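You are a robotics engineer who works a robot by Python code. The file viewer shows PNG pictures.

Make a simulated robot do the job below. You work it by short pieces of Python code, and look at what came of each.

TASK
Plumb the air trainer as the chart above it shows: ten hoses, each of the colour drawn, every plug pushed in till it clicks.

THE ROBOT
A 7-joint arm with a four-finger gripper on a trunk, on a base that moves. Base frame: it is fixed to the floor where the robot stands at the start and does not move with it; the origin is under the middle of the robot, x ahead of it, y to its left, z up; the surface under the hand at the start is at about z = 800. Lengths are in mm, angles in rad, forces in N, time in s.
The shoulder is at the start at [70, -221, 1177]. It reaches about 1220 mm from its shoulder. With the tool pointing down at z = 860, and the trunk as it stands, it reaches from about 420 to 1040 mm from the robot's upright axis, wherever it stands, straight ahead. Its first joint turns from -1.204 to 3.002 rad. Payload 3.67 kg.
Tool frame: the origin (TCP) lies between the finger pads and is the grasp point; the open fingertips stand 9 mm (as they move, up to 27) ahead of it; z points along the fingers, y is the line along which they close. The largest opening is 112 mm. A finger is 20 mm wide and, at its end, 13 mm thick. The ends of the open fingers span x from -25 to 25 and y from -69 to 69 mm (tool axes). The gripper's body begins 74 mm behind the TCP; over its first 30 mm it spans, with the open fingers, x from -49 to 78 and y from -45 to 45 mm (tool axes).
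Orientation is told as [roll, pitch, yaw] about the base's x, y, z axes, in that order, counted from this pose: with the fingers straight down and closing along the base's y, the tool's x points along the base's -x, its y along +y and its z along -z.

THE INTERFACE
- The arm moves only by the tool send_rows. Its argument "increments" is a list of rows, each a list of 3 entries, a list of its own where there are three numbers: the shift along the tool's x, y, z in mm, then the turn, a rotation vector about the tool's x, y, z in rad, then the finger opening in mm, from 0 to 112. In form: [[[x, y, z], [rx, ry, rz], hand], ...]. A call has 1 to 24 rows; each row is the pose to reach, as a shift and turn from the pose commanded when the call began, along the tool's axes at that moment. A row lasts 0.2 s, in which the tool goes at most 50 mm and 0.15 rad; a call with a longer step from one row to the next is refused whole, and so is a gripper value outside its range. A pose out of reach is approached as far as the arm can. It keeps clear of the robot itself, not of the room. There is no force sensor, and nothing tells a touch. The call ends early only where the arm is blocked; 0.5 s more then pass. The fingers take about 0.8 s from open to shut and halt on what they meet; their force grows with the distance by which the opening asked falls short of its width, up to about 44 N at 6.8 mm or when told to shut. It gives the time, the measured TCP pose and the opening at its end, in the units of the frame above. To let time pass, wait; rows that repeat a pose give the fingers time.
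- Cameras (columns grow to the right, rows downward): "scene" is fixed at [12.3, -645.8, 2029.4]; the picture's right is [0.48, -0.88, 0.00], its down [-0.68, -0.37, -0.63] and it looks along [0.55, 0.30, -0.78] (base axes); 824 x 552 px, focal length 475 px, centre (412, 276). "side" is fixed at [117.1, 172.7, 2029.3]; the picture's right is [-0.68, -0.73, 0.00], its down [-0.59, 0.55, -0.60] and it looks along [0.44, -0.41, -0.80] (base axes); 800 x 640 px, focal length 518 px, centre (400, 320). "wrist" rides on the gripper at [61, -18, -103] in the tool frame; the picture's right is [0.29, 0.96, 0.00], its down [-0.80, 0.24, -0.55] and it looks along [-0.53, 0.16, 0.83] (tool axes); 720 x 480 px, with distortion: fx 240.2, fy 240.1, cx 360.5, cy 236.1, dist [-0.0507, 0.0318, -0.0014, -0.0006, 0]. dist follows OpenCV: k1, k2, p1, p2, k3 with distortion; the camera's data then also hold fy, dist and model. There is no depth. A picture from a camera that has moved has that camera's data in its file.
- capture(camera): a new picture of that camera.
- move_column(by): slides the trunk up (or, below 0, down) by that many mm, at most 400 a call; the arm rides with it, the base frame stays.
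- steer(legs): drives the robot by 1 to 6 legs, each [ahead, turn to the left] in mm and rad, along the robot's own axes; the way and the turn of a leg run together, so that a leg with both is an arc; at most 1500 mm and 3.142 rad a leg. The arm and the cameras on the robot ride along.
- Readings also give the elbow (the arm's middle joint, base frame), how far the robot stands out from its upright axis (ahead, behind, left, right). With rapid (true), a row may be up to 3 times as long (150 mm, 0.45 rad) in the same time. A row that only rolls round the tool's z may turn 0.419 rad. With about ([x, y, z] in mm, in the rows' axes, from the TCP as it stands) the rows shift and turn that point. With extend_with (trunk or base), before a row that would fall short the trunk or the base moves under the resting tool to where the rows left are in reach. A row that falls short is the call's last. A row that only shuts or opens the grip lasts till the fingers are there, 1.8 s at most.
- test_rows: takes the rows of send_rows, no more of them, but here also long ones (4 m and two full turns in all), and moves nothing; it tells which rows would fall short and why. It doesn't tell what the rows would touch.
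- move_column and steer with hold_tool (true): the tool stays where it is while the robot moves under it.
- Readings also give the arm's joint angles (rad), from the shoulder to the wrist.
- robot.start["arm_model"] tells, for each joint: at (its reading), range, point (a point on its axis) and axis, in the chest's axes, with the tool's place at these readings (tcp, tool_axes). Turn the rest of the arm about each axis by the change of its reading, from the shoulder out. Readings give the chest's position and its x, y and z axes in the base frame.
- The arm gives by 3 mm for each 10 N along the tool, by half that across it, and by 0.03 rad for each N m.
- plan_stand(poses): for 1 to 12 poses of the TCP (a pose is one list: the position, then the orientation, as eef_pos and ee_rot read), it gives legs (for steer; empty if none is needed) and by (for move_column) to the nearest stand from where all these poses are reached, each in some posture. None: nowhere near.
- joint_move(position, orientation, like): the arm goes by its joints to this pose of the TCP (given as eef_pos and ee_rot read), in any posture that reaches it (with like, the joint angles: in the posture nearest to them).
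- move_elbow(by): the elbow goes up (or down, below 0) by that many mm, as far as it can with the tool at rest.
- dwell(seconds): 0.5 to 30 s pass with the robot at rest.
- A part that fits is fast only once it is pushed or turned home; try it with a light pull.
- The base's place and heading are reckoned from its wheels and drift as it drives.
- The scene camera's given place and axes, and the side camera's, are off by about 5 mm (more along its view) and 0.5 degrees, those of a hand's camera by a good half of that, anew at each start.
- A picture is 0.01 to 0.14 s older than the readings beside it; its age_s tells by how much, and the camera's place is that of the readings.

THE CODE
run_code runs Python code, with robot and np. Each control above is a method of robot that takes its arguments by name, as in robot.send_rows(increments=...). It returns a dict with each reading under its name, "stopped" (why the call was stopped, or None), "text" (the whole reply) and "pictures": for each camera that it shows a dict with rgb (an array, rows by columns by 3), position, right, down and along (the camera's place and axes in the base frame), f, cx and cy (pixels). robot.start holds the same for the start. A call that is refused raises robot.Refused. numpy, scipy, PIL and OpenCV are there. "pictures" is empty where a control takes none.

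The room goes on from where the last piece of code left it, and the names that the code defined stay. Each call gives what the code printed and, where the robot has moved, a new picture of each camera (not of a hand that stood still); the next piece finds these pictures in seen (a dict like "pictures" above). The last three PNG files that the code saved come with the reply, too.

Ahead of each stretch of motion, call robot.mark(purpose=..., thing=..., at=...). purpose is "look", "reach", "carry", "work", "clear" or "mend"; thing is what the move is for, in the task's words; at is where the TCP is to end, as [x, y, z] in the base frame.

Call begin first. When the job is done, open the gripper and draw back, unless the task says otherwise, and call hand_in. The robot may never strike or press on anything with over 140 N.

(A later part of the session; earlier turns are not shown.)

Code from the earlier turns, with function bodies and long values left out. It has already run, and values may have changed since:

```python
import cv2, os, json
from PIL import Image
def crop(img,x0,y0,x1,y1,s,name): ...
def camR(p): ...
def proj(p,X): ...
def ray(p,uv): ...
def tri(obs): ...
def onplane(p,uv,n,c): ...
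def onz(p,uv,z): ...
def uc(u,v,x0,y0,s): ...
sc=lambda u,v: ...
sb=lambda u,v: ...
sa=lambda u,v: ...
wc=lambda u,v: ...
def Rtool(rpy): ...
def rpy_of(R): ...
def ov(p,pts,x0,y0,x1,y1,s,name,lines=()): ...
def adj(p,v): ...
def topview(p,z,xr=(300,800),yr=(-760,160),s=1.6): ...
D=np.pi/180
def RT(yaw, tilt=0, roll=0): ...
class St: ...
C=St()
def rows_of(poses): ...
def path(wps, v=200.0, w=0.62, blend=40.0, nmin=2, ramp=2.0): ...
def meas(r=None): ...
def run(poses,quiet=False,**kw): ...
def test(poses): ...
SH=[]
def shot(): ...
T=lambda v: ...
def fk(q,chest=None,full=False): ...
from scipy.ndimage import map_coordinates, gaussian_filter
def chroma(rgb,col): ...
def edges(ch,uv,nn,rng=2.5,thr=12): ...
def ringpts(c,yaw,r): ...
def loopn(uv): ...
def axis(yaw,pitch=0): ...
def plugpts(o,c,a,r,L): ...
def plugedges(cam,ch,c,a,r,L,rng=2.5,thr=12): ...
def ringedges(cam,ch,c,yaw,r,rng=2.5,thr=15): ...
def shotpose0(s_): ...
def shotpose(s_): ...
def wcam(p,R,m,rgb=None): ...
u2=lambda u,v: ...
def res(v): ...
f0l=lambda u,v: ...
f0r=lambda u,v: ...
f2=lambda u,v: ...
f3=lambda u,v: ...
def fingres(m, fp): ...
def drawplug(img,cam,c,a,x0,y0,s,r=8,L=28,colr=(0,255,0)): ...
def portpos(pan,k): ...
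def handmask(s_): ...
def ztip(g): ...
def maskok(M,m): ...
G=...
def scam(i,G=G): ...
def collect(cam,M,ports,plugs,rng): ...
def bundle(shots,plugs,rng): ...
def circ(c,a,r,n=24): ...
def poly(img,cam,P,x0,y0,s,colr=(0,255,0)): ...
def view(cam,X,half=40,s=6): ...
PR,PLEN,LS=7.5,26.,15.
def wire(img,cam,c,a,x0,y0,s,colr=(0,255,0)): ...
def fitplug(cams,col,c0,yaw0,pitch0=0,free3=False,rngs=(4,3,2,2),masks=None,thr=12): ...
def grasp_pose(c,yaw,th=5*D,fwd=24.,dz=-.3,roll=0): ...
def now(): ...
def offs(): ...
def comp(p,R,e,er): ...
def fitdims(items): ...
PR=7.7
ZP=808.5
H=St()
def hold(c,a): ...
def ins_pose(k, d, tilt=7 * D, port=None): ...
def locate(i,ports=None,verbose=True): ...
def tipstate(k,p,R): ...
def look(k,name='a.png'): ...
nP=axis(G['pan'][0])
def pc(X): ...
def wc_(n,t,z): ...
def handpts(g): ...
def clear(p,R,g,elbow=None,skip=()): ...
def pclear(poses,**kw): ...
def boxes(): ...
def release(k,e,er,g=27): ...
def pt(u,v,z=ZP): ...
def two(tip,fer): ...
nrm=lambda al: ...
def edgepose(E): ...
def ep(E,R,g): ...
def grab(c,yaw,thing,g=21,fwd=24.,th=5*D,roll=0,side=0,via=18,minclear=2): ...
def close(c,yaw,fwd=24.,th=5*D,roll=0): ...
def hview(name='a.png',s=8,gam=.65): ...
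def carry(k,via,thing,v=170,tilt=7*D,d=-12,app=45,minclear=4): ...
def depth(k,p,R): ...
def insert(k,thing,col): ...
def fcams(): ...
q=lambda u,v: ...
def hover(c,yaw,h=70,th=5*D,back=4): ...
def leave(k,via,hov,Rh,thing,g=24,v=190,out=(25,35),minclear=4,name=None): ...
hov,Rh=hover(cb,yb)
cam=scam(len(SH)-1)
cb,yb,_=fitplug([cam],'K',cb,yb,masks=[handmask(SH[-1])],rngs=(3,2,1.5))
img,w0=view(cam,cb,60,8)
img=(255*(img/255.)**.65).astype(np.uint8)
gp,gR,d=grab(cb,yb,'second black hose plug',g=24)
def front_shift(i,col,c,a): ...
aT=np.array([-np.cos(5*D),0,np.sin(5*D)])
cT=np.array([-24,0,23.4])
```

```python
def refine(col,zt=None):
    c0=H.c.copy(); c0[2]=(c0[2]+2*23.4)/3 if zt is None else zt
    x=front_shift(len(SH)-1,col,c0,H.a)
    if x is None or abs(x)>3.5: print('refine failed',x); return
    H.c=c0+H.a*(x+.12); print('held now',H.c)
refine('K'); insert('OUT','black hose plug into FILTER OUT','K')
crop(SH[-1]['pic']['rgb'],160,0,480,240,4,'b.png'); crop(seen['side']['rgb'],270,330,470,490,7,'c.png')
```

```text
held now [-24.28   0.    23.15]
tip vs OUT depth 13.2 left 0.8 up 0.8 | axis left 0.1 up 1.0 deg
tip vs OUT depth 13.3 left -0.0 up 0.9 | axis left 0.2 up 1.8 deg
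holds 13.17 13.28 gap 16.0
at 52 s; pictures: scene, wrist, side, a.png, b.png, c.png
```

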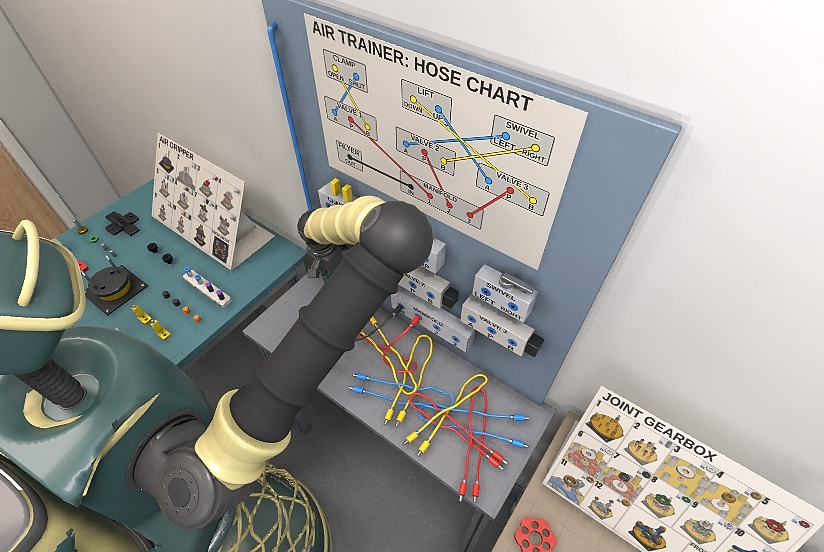

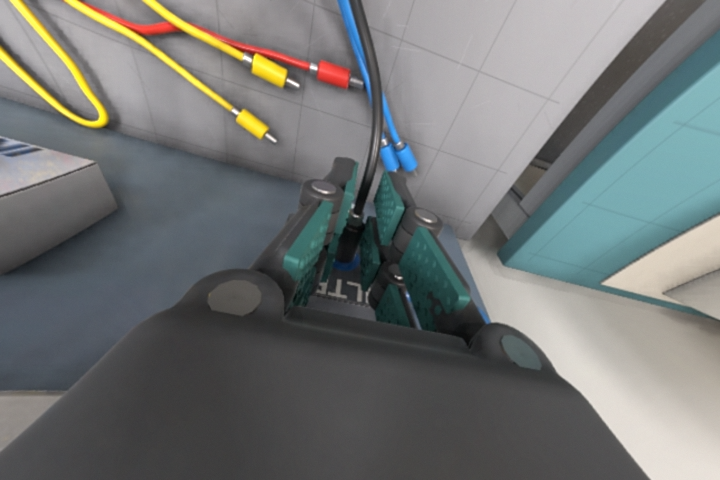

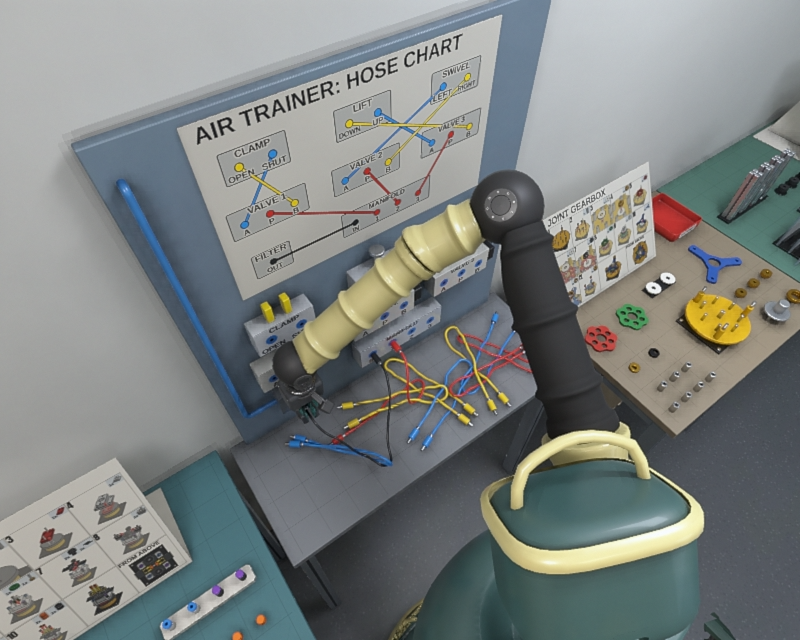

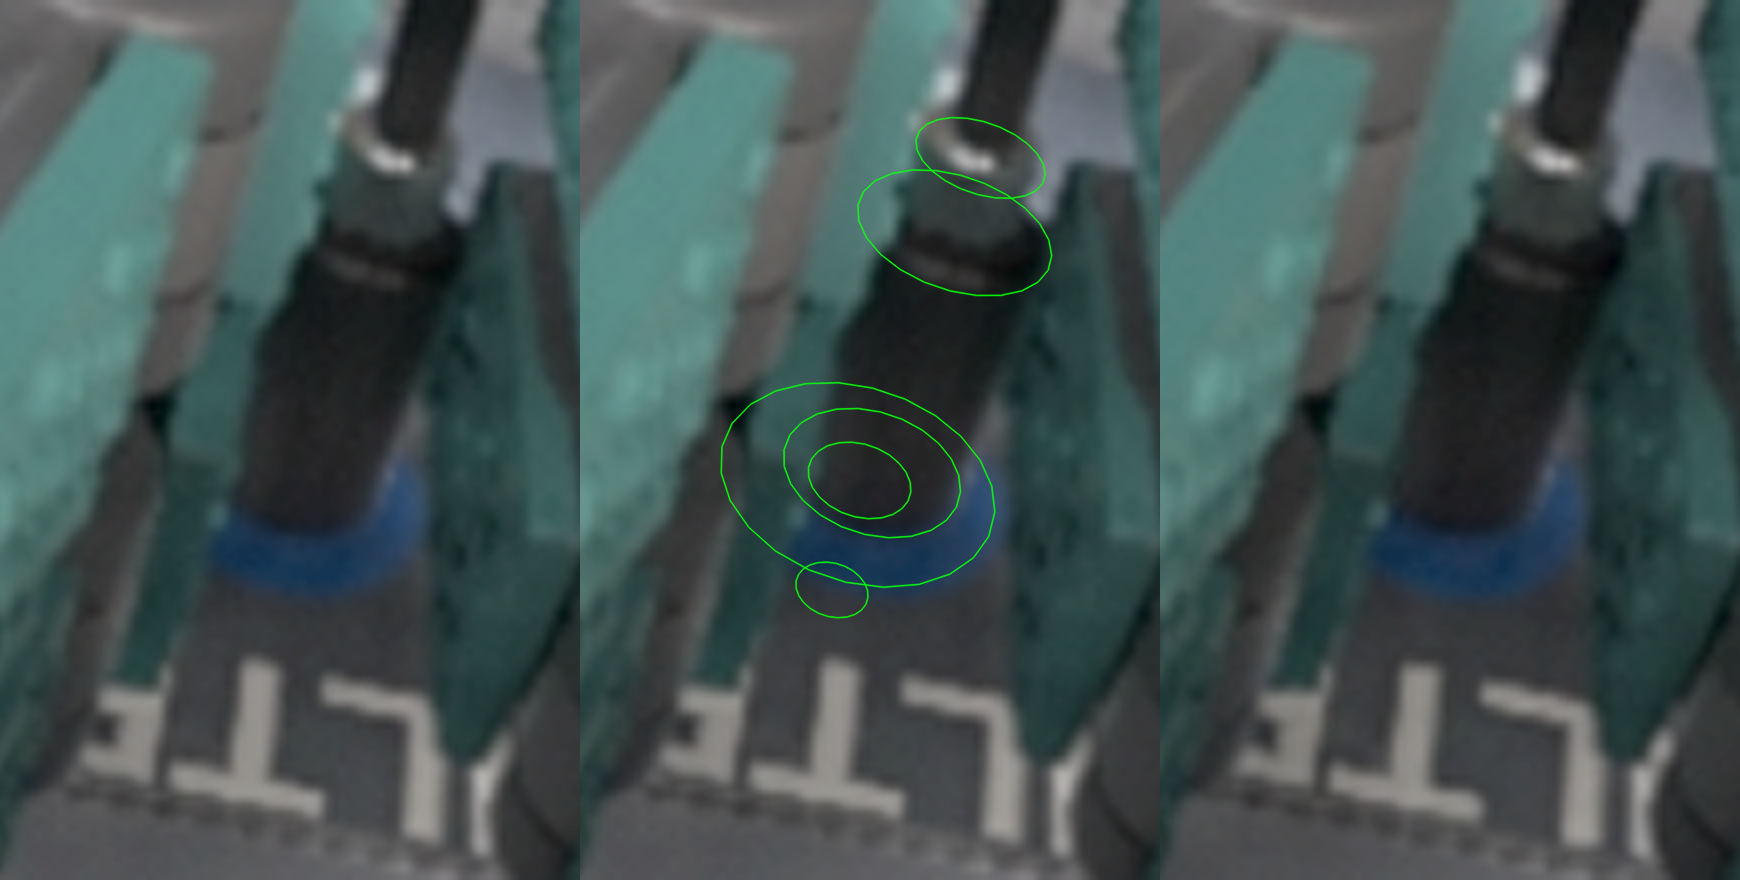

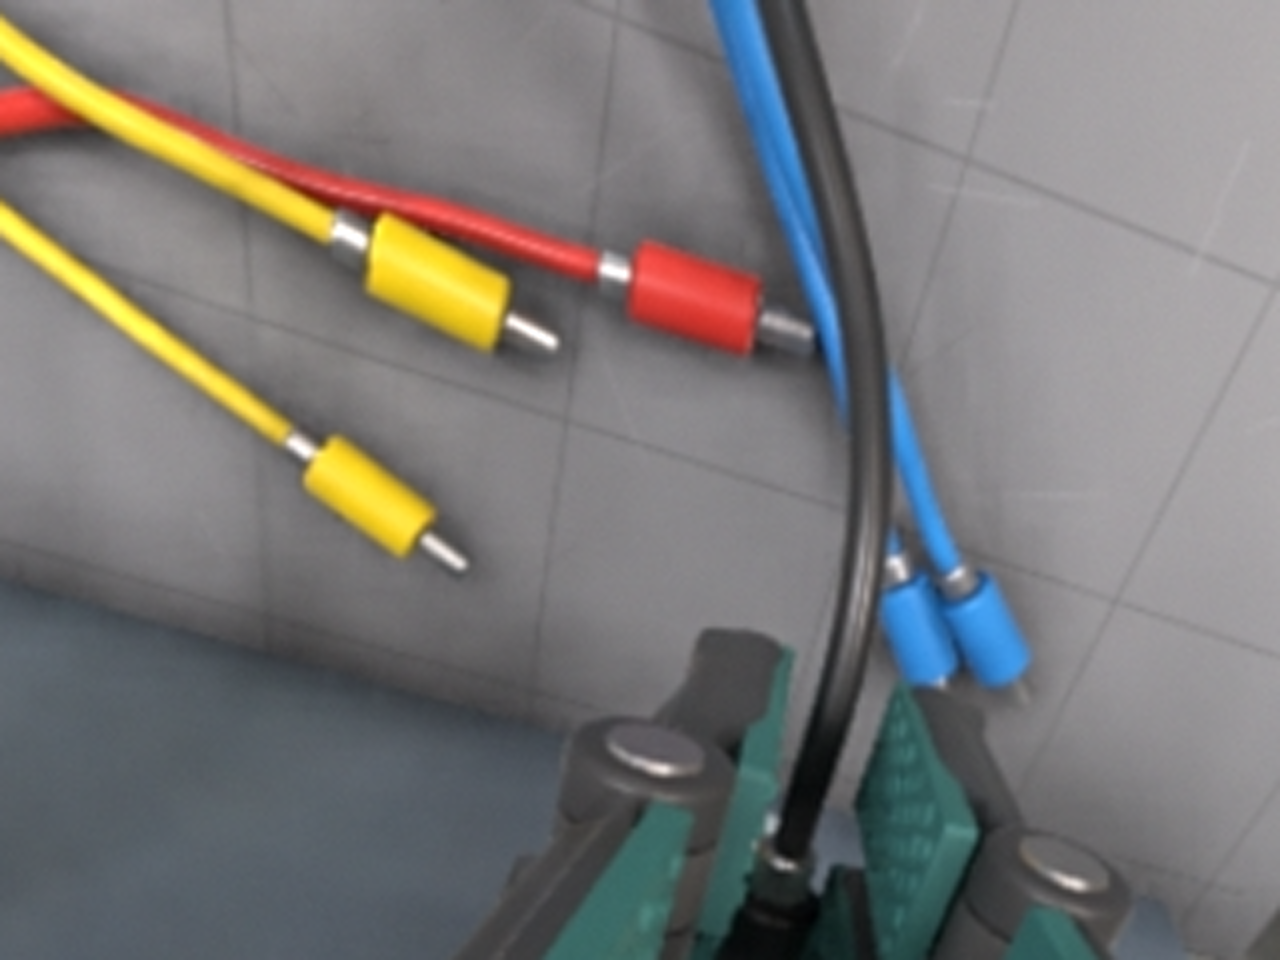

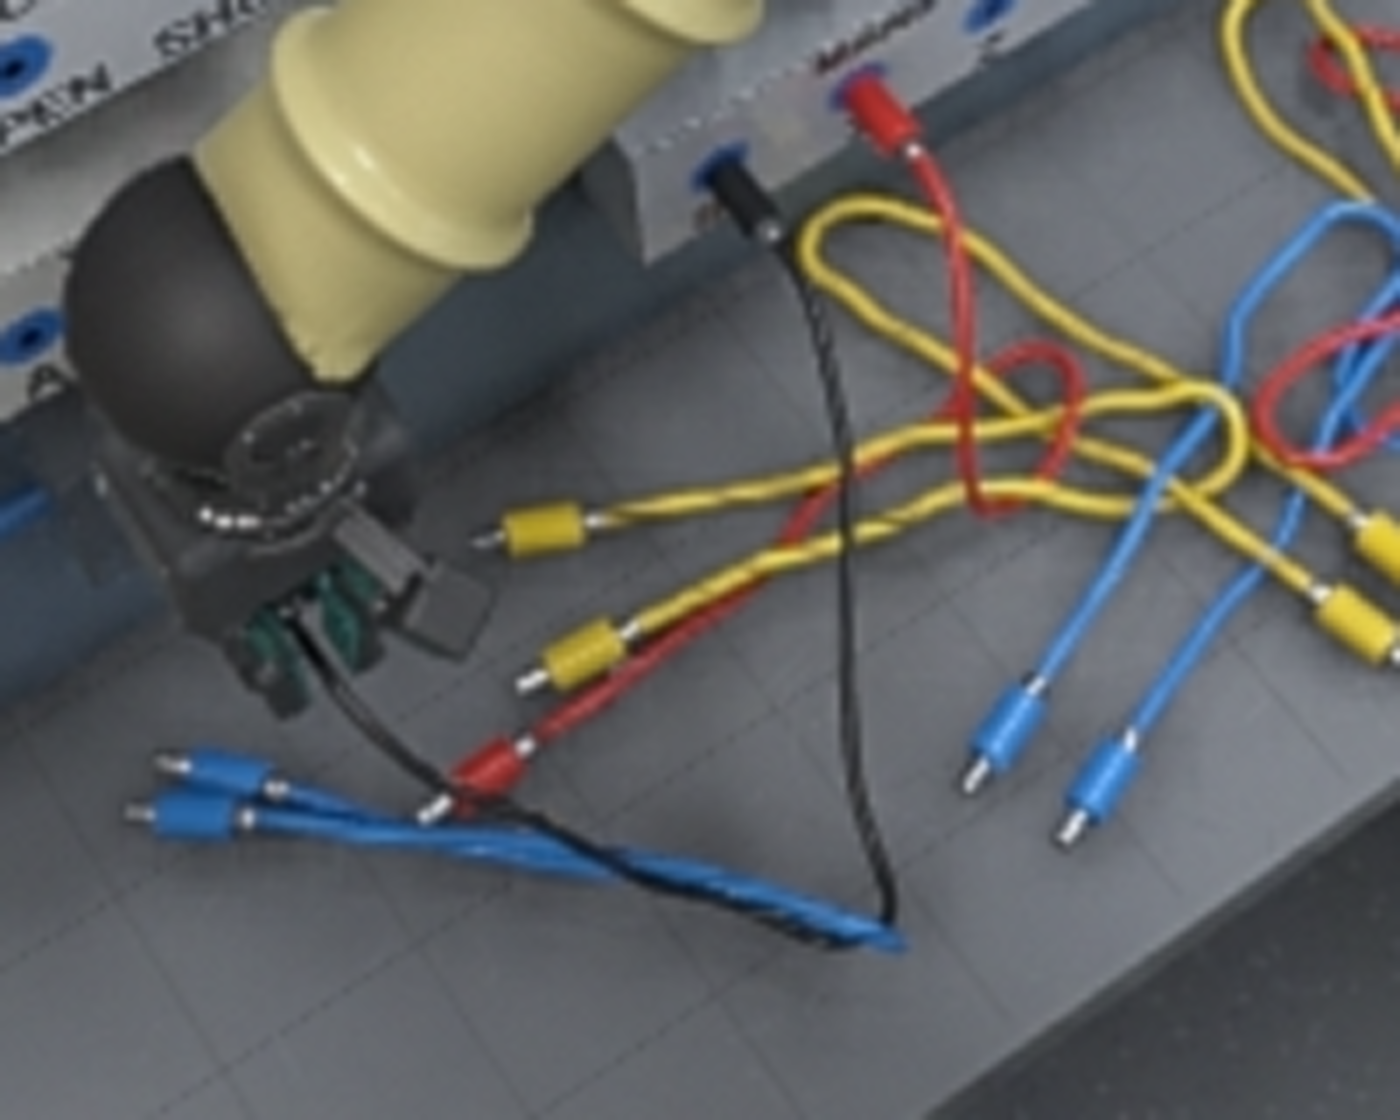

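```python
cam=scam(len(SH)-1); q=lambda u,v,z=ZP: onz(cam,uc(u,v,160,0,4),z)
PP={}
for k,t_,f_ in(('R1a',(815,335),(600,266)),('Y1b',(558,345),(335,226)),('Y1a',(467,568),(290,440)),('B1l',(1018,697),(955,570)),('B1r',(945,697),(895,558))):
    c,y=two(q(*t_),q(*f_)); c,y,_=fitplug([cam],k[0],c,y,rngs=(2,1.5)); PP[k]=(c,y); print(k,pc(c))
def footprint(img,c,yaw,g,xr,yr,s,fwd=24,colr=(0,255,0),side=0):
    p,R=grasp_pose(c,yaw,fwd=fwd); p=p+side*np.cross([0,0,1.],axis(yaw))
    for xs in((5,25),(-25,-5)):
        for sg in(1,-1):
            P=np.array([p+R@[x,sg*y,27] for x,y in((xs[0],g/2),(xs[1],g/2),(xs[1],g/2+13),(xs[0],g/2+13))])
            cv2.polylines(img,[np.round(np.stack([(yr[1]-P[:,1])*s,(xr[1]-P[:,0])*s],1)).astype(np.int32)],True,colr,1,cv2.LINE_AA)
xr,yr=(560,740),(-240,70)
img=topview(cam,806,xr,yr,5)
footprint(img,*PP['R1a'],19,xr,yr,5); footprint(img,*PP['Y1b'],19,xr,yr,5,colr=(255,0,255)); footprint(img,*PP['Y1a'],19,xr,yr,5,colr=(0,255,255))
Image.fromarray(img).save('a.png')
cS,cD=fcams(); Image.fromarray(topview(cD,806,(340,760),(-760,160),1.7)).save('b.png')
for k in('R1a','Y1b','Y1a'):
    for ro in(0,-6,-10): print(k,ro,clear(*grasp_pose(*PP[k],roll=ro*D),19,elbow=(490,-450,1370)))
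```

```text
plug [619.3  -73.89 808.5 ] yaw 84.1 pitch 0.0 n [26] rms 0.31
R1a [[-82.18 207.39 808.5 ]]
plug [ 626.12 -131.75  808.5 ] yaw 74.1 pitch 0.0 n [26] rms 0.17
Y1b [[-67.88 150.92 808.5 ]]
plug [ 675.64 -152.77  808.5 ] yaw 58.1 pitch 0.0 n [26] rms 0.19
Y1a [[-16.04 136.54 808.5 ]]
plug [681.79  11.05 808.5 ] yaw 40.7 pitch -0.0 n [21] rms 0.48
B1l [[-31.32 299.76 808.5 ]]
plug [684.5   -7.54 808.5 ] yaw 31.0 pitch -0.0 n [18] rms 0.47
B1r [[-26.2  281.68 808.5 ]]
R1a 0 (28.9, 'ball', 'valve')
R1a -6 (44.3, 'body', 'plugOUT')
R1a -10 (47.9, 'body', 'plugOUT')
Y1b 0 (7.6, 'cam', 'plugIN')
Y1b -6 (20.9, 'cam', 'plugIN')
Y1b -10 (30.3, 'cam', 'plugIN')
Y1a 0 (-16.0, 'ball', 'valve')
Y1a -6 (-2.7, 'cam', 'plugIN')
Y1a -10 (6.0, 'cam', 'plugIN')
at 52 s; pictures: a.png, b.png
```

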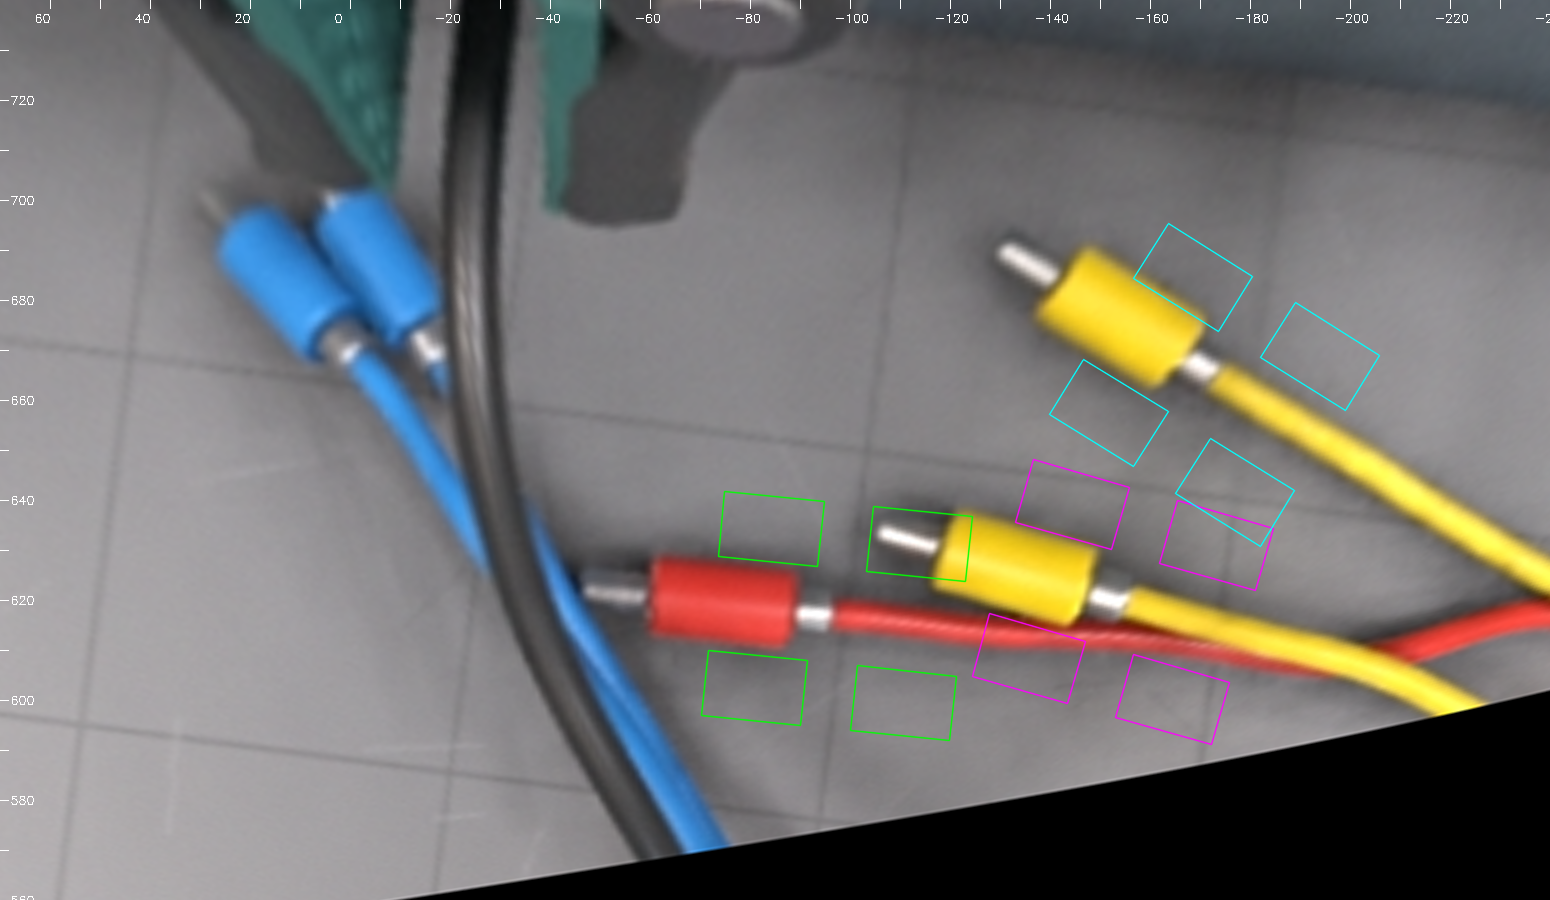

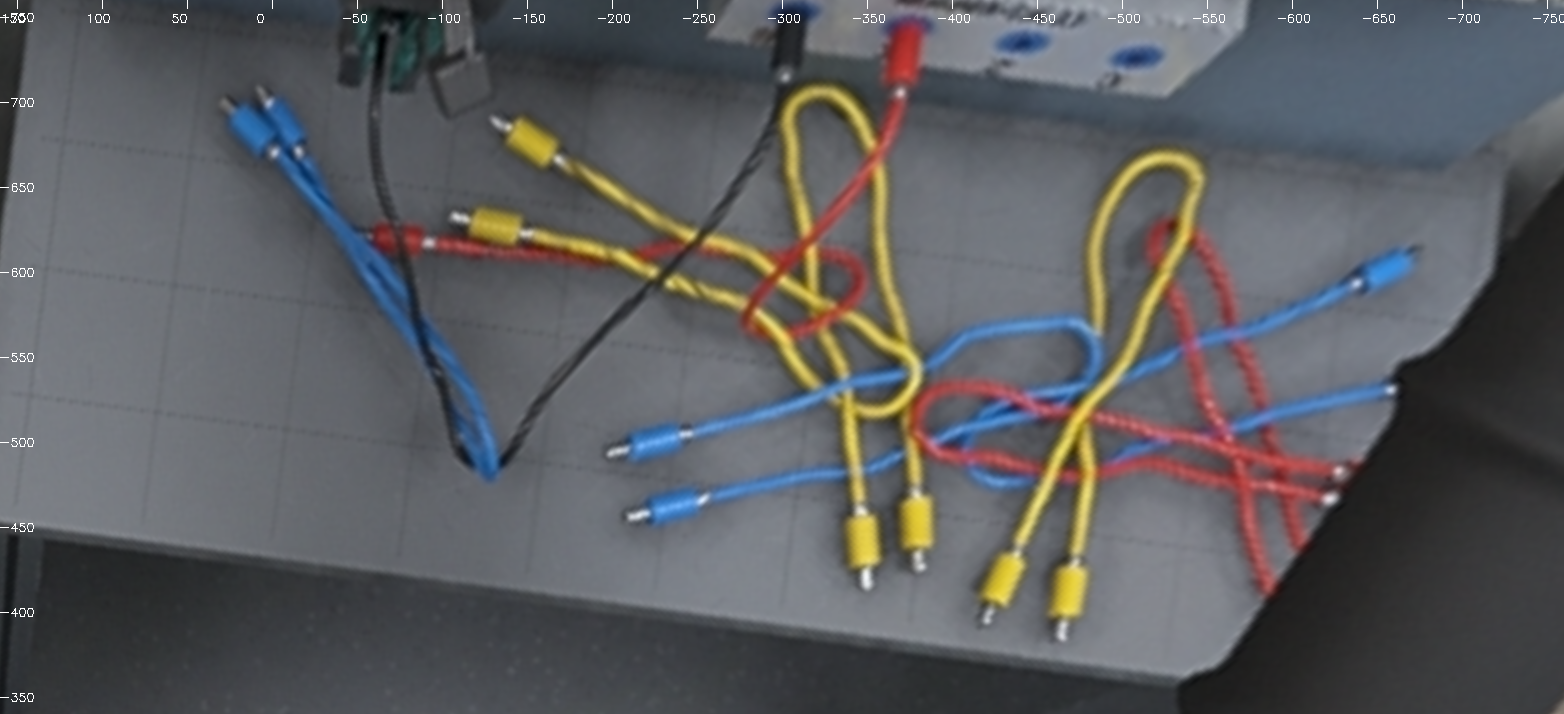

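```python
c,y=PP['Y1b']; yg=68*D
gp,gR=grasp_pose(c,yg,roll=-4*D); print(clear(gp,gR,19,elbow=(490,-450,1370)),pc(gp+gR@[67.4,-20.4,-113]))
hov=gp+[0,0,62]-axis(yg)*2+np.cross([0,0,1.],axis(yg))*-2
leave('OUT',[(wc_(-95,170,1010),RT(50*D,5*D,-3*D)),(hov+[0,0,50],gR)],hov,gR,'yellow hose plug',g=22,name='black hose plug in FILTER OUT')
cam=scam(len(SH)-1); c,y,_=fitplug([cam],'Y',c,y,masks=[handmask(SH[-1])],rngs=(3,2,1.5)); PP['Y1b']=(c,y)
img,w0=view(cam,c,75,6); wire(img,cam,c,axis(y),*w0); Image.fromarray(img).save('a.png')
xr,yr=(570,690),(-230,-40); img=topview(cam,804,xr,yr,7); footprint(img,c,yg,19,xr,yr,7); Image.fromarray(img).save('b.png')
crop(seen['side']['rgb'],270,330,470,490,6,'c.png')
```

```text
(27.3, 'cam', 'plugIN') [[-82.72  48.29 939.  ]]
15 clearance (32.5, 'bulge', 'valve', 0)
t 56.2 pos [ 616.5 -157.6  890.4] err [ 0.52  0.34 -2.74] rot err deg [0.12 0.14 0.13] gap 21.8 stopped None q [2.159, 0.682, 0.705, 2.173, -1.511, -0.871, 0.106] elbow [435.9, -531.0, 1386.4]
plug [ 624.65 -130.78  808.5 ] yaw 69.8 pitch -0.0 n [21] rms 0.32
at 56 s; pictures: scene, wrist, side, a.png, b.png, c.png
```

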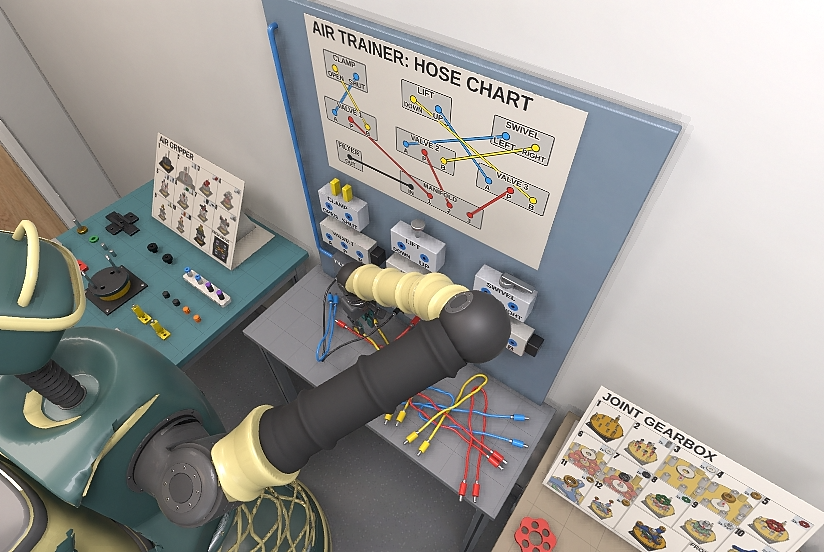

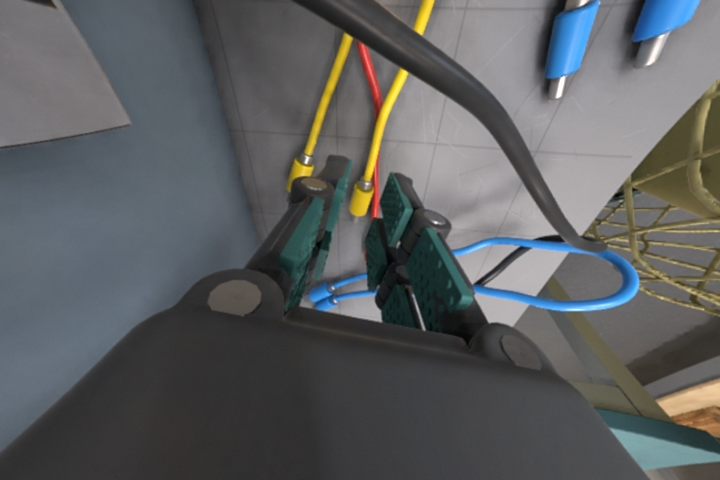

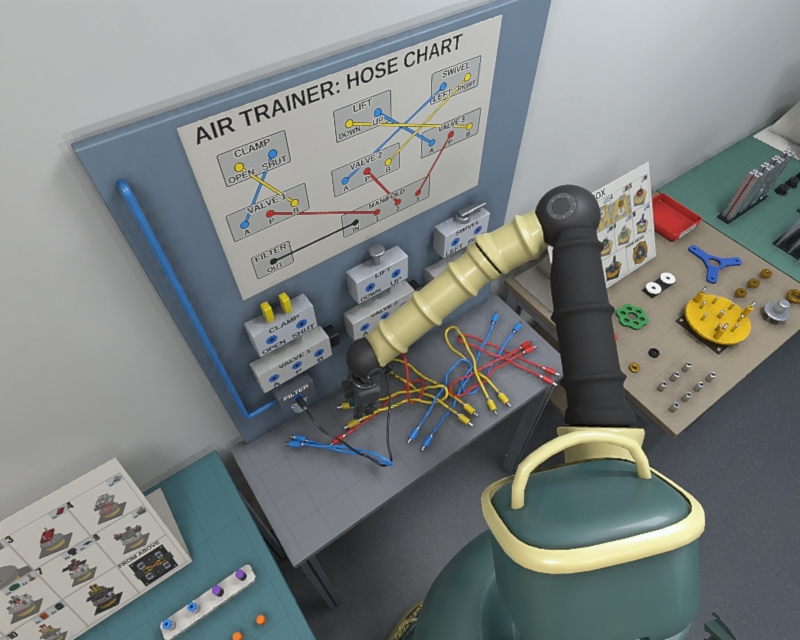

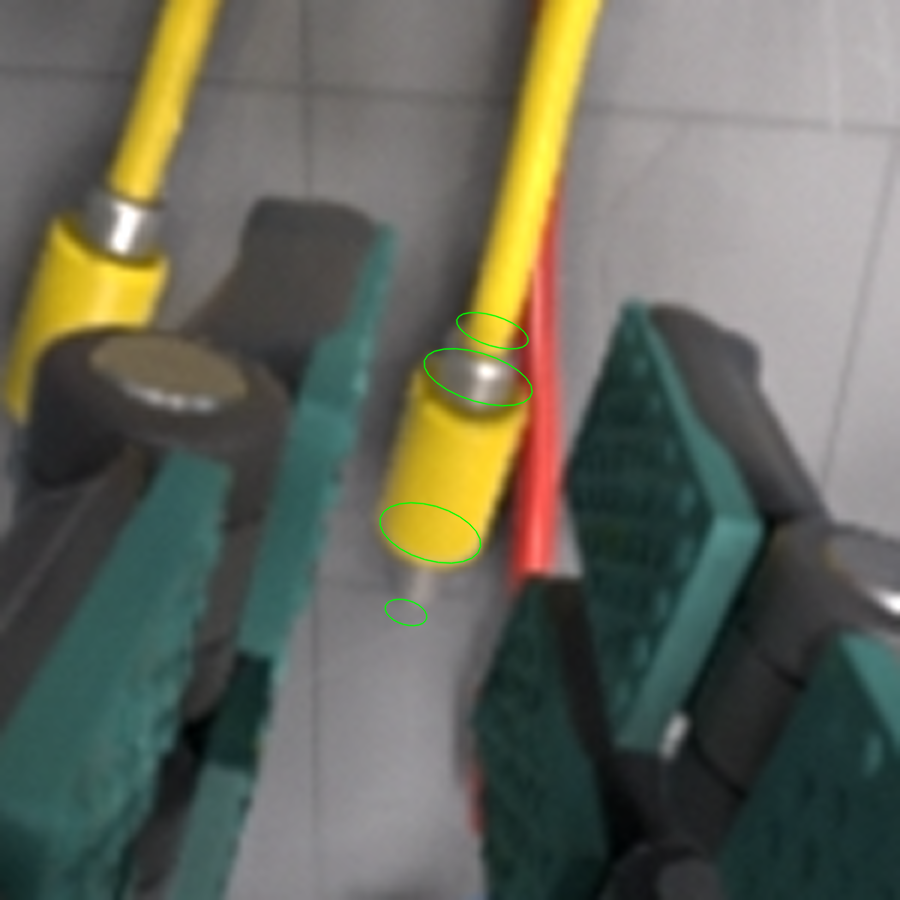

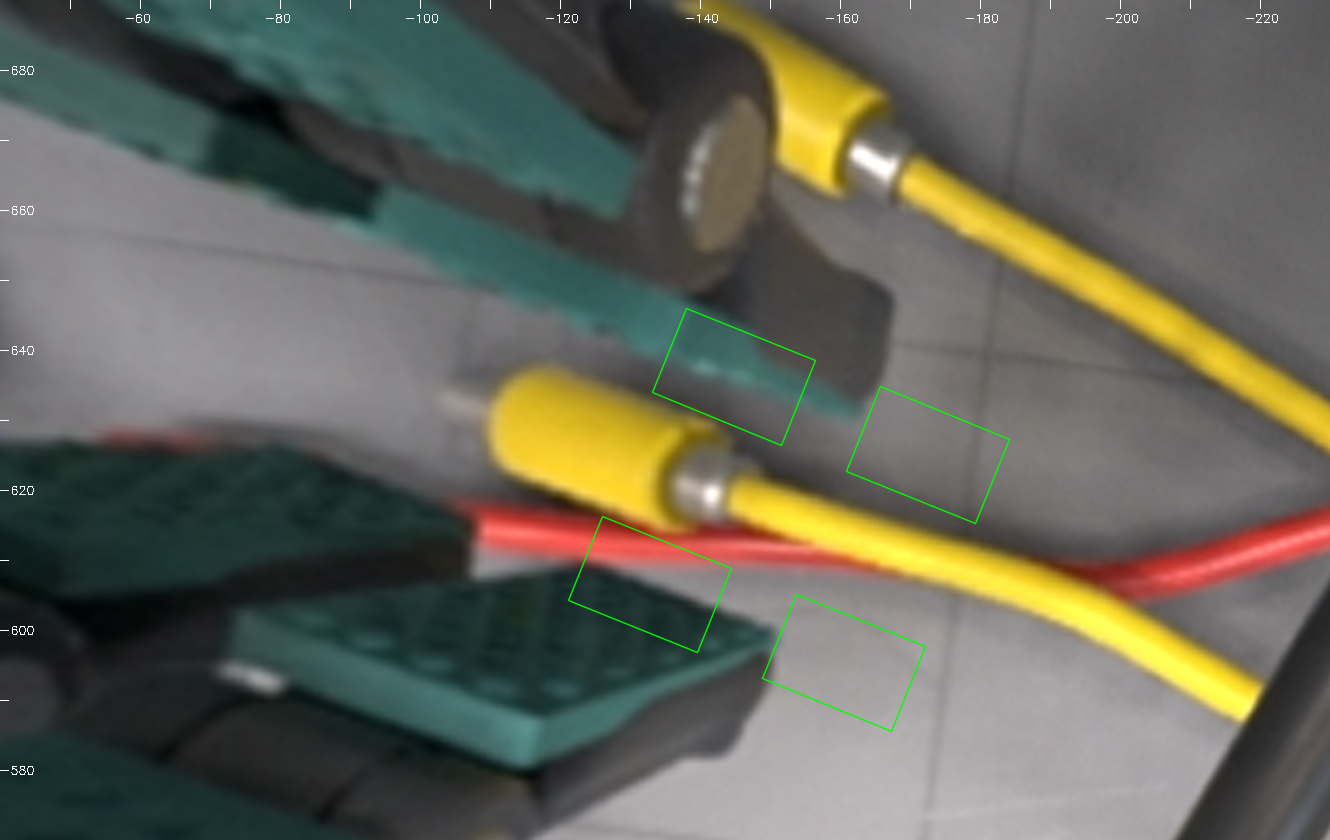

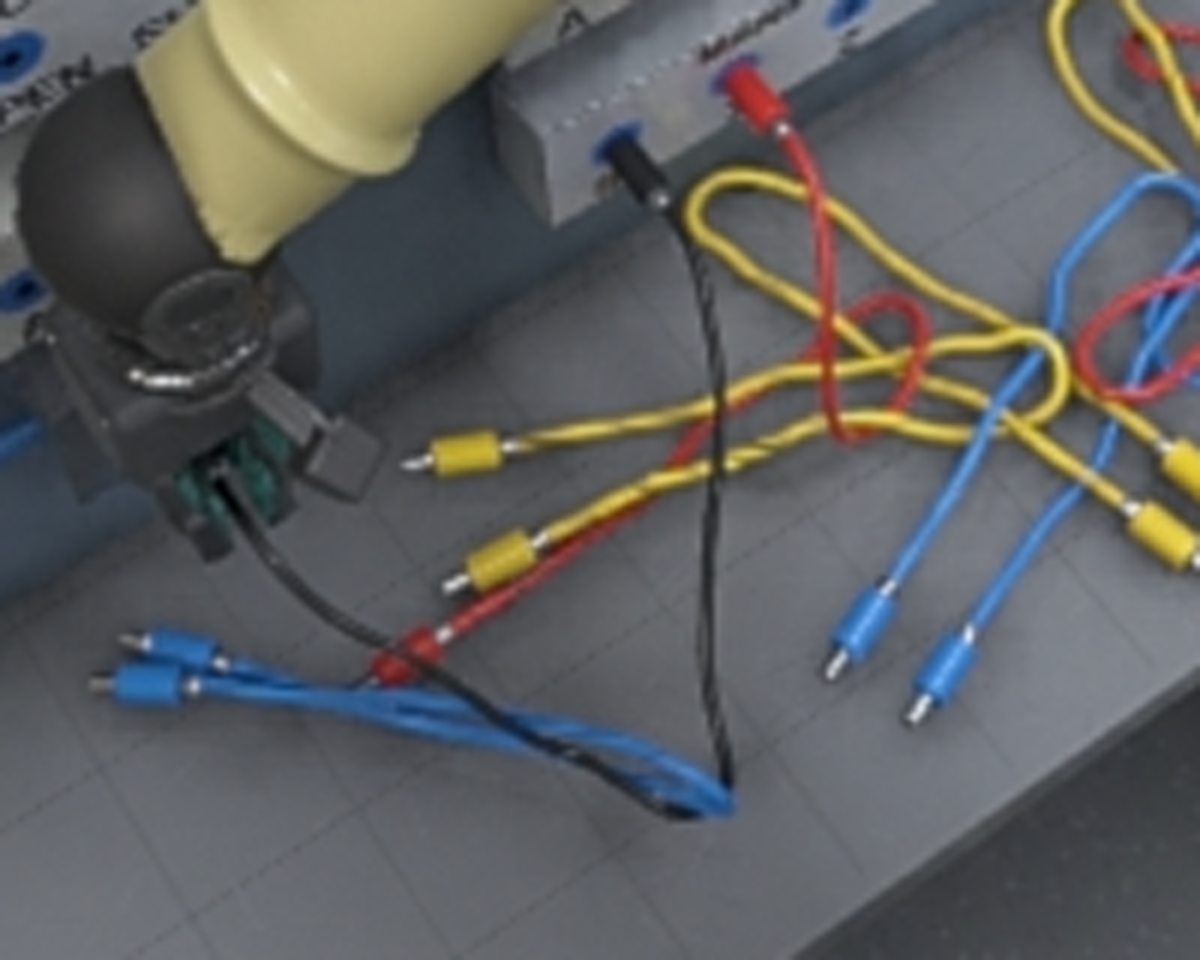

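```python
i=len(SH)-1
c,y,pi_=fitplug([scam(i),scam(i-1),scam(i-2)],'Y',c,y,-4*D,free3=True,masks=[handmask(SH[i]),None,None],rngs=(3,2,1.5))
ims=[]
for j in(i,i-1):
    cam=scam(j); img,w=view(cam,c,40,9); wire(img,cam,c,axis(y,pi_),*w); ims.append(img)
Image.fromarray(np.hstack(ims)).save('a.png')
def fresh():
    global FS,FD
    FS=adj(robot.capture(camera='scene')['pictures']['scene'],G['vS']); FD=adj(robot.capture(camera='side')['pictures']['side'],G['vD']); return FS,FD
```

```text
plug [ 625.27 -130.43  811.97] yaw 70.1 pitch -23.3 n [22, 26, 26] rms 0.49
at 56 s; pictures: a.png
```

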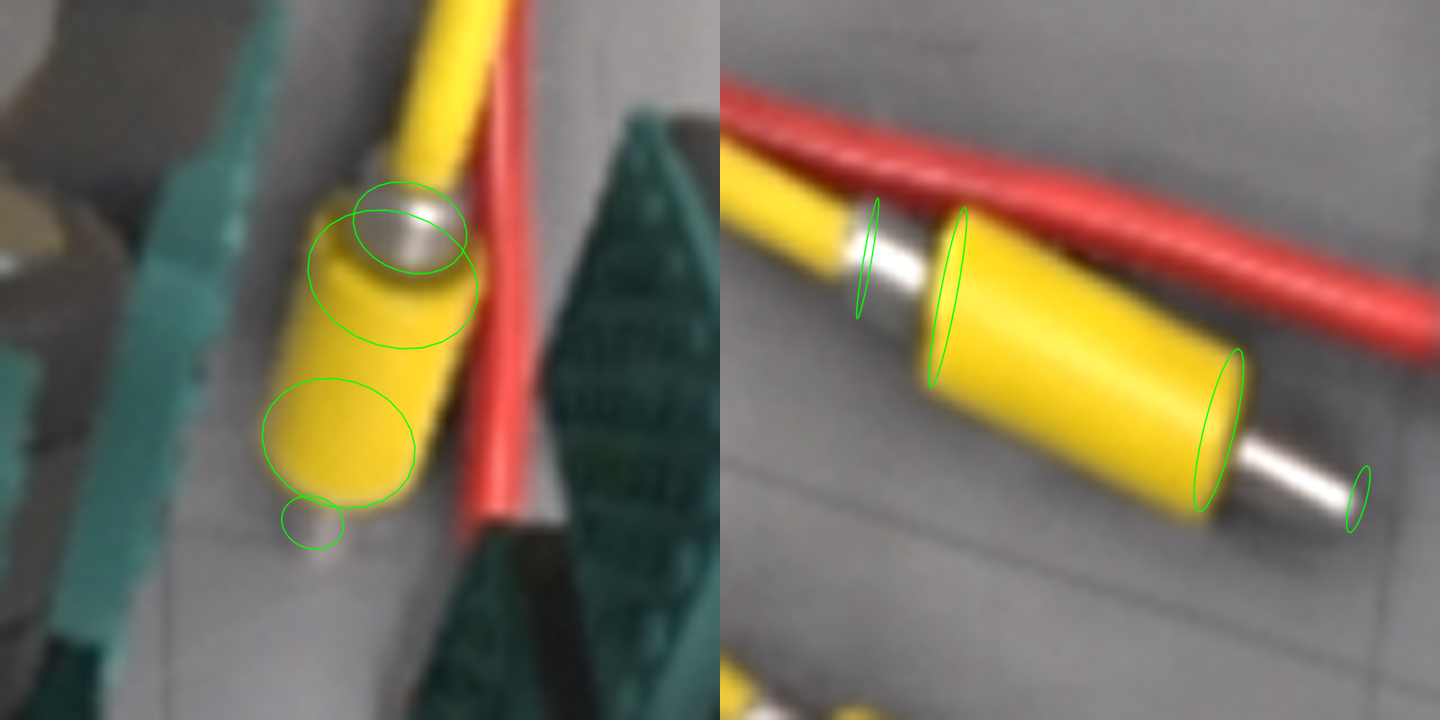

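```python
wa=view(scam(i),c,40,9)[1]; wb=view(scam(i-1),c,40,9)[1]
tipX,e1=tri([(scam(i),uc(316,546,*wa)),(scam(i-1),uc(638,503,*wb))]); ferX,e2=tri([(scam(i),uc(418,188,*wa)),(scam(i-1),uc(128,243,*wb))])
d=tipX-ferX; print(tipX,e1,ferX,e2,np.linalg.norm(d),np.arcsin(d[2]/np.linalg.norm(d))/D,np.arctan2(d[1],d[0])/D)
ims=[]
for pi_,z in((-3*D,809.2),(-7*D,810.1)):
    c2,y2,_=fitplug([scam(i),scam(i-1)],'Y',np.r_[c[:2],z],y,pi_,masks=[handmask(SH[i]),None],rngs=(3,2,1.5))
    row=[]
    for j in(i,i-1):
        cam=scam(j); img,w=view(cam,c,36,8); wire(img,cam,c2,axis(y2,pi_),*w); row.append(img)
    ims.append(np.hstack(row))
Image.fromarray(np.vstack(ims)).save('a.png')
```

```text
[ 633.58 -105.41  804.33] [np.float64(0.25743803692257383), np.float64(0.25743803692266015)] [ 618.31 -150.25  817.65] [np.float64(0.038600881181017524), np.float64(0.03860088118085815)] 49.205742447014536 -15.710231040347358 71.19791012081534
plug [ 625.4  -131.18  809.23] yaw 74.2 pitch -3.0 n [22, 26] rms 0.63
plug [ 625.3  -130.93  810.11] yaw 72.4 pitch -7.0 n [23, 26] rms 0.57
at 56 s; pictures: a.png
```

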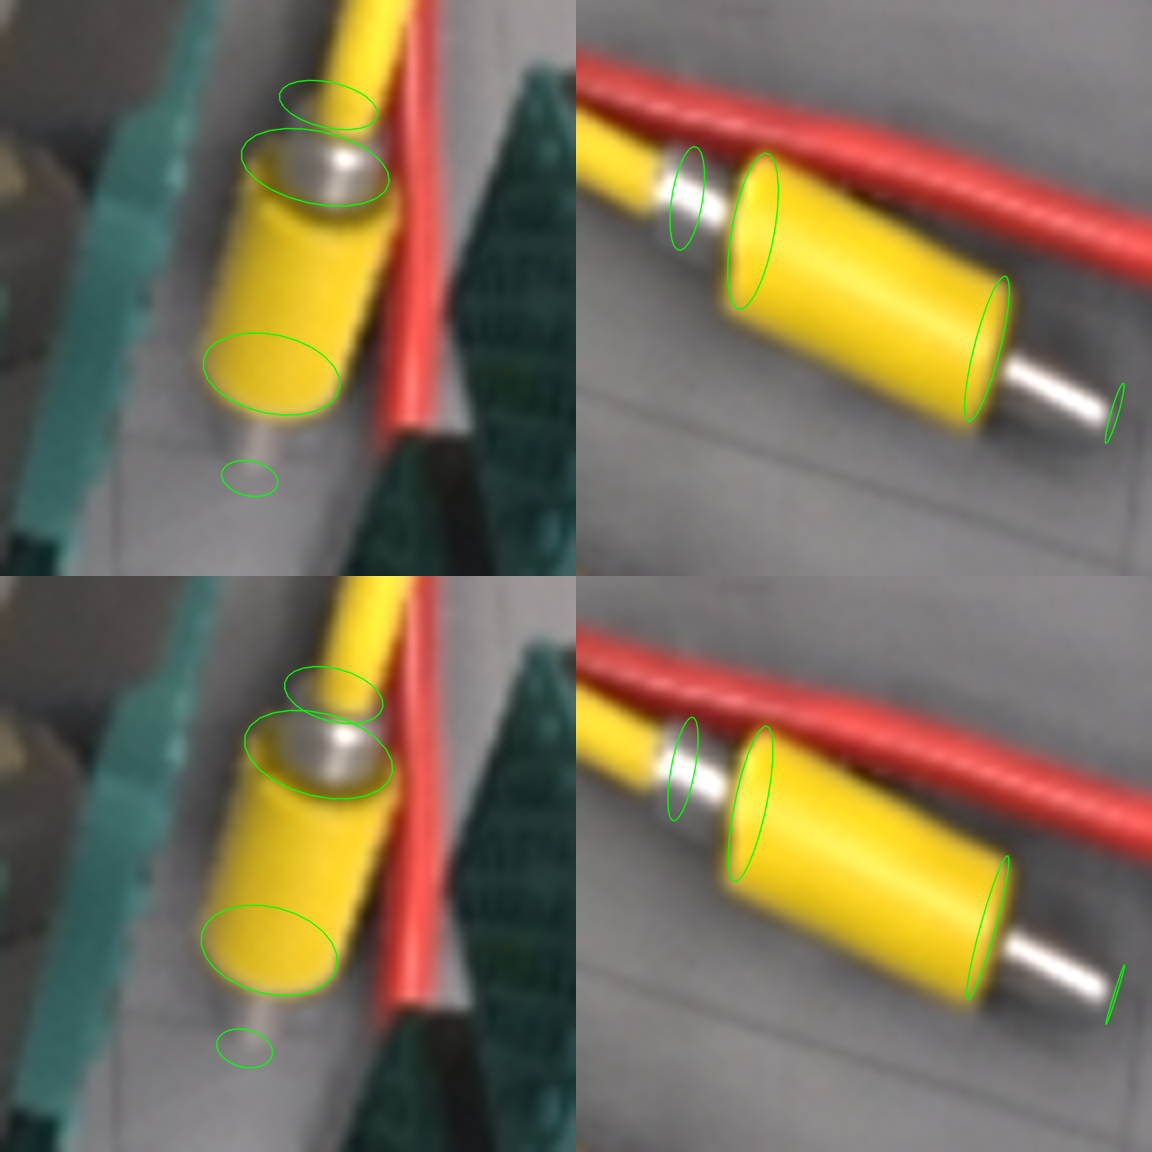

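```python
aY=d/np.linalg.norm(d); cY=tipX-aY*28; print(cY)
cY=np.array([625.2,-130.7,811.9]); aY=axis(71*D,-15.5*D)
def grab3(c,R,ct,thing,g=22,via=18,minclear=2,ez=1.0):
    gp=c-R@np.array(ct,float); e,er=offs(); e=np.r_[e[:2]*.5,ez]; p1,R1=comp(gp,R,e,er*.5)
    ps_=path([(p1+[0,0,via],R1,g),(p1,R1,g)],v=80,blend=10); cl=pclear(ps_); print('clearance',cl,'lowest tip',min((gp+R@[x,y,27])[2] for x in(-25,25) for y in(-24,24))); assert cl[0]>minclear
    robot.mark(purpose='reach',thing=thing,at=gp.tolist())
    run(ps_,quiet=True); shot(); p,Rm=now(); d=p-gp; print('off target',d); return gp,d
def close3(c,a,R,ct):
    gp=c-R@np.array(ct,float); e,er=offs(); e[2]=min(e[2],2.2); p1,R1=comp(gp,R,e,er)
    run([(p1,R1,C.g-3.5),(p1,R1,6)]); shot(); p,Rm=now(); print('off target',p-gp); hold(c,a)
Rg=RT(69.5*D,0,-4*D); ct=[-23,0,22.5]
gp,d_=grab3(cY,Rg,ct,'yellow hose plug')
cam=scam(len(SH)-1); img,w=view(cam,cY,55,8); wire(img,cam,cY,aY,*w); Image.fromarray(img).save('b.png')
if d_[2]<2.2 and np.abs(d_[:2]).max()<3: close3(cY,aY,Rg,ct); hview(gam=1)
```

```text
[ 624.89 -130.93  811.91]
clearance (25.2, 'cam', 'plugIN', 4) lowest tip 805.7368064039717
off target [ 0.66  2.36 -0.46]
t 58.4 pos [ 615.3 -152.5  834.8] err [0.43 2.14 0.99] rot err deg [-0.07 -0.14  0.03] gap 16.1 stopped None q [2.077, 0.583, 0.668, 2.129, -1.574, -0.871, 0.161] elbow [474.3, -489.5, 1365.2]
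off target [ 0.09 -0.46  0.37]
held [-23.53   0.    22.72] 15.049904549374352
at 58 s; pictures: scene, wrist, side, b.png, a.png
```

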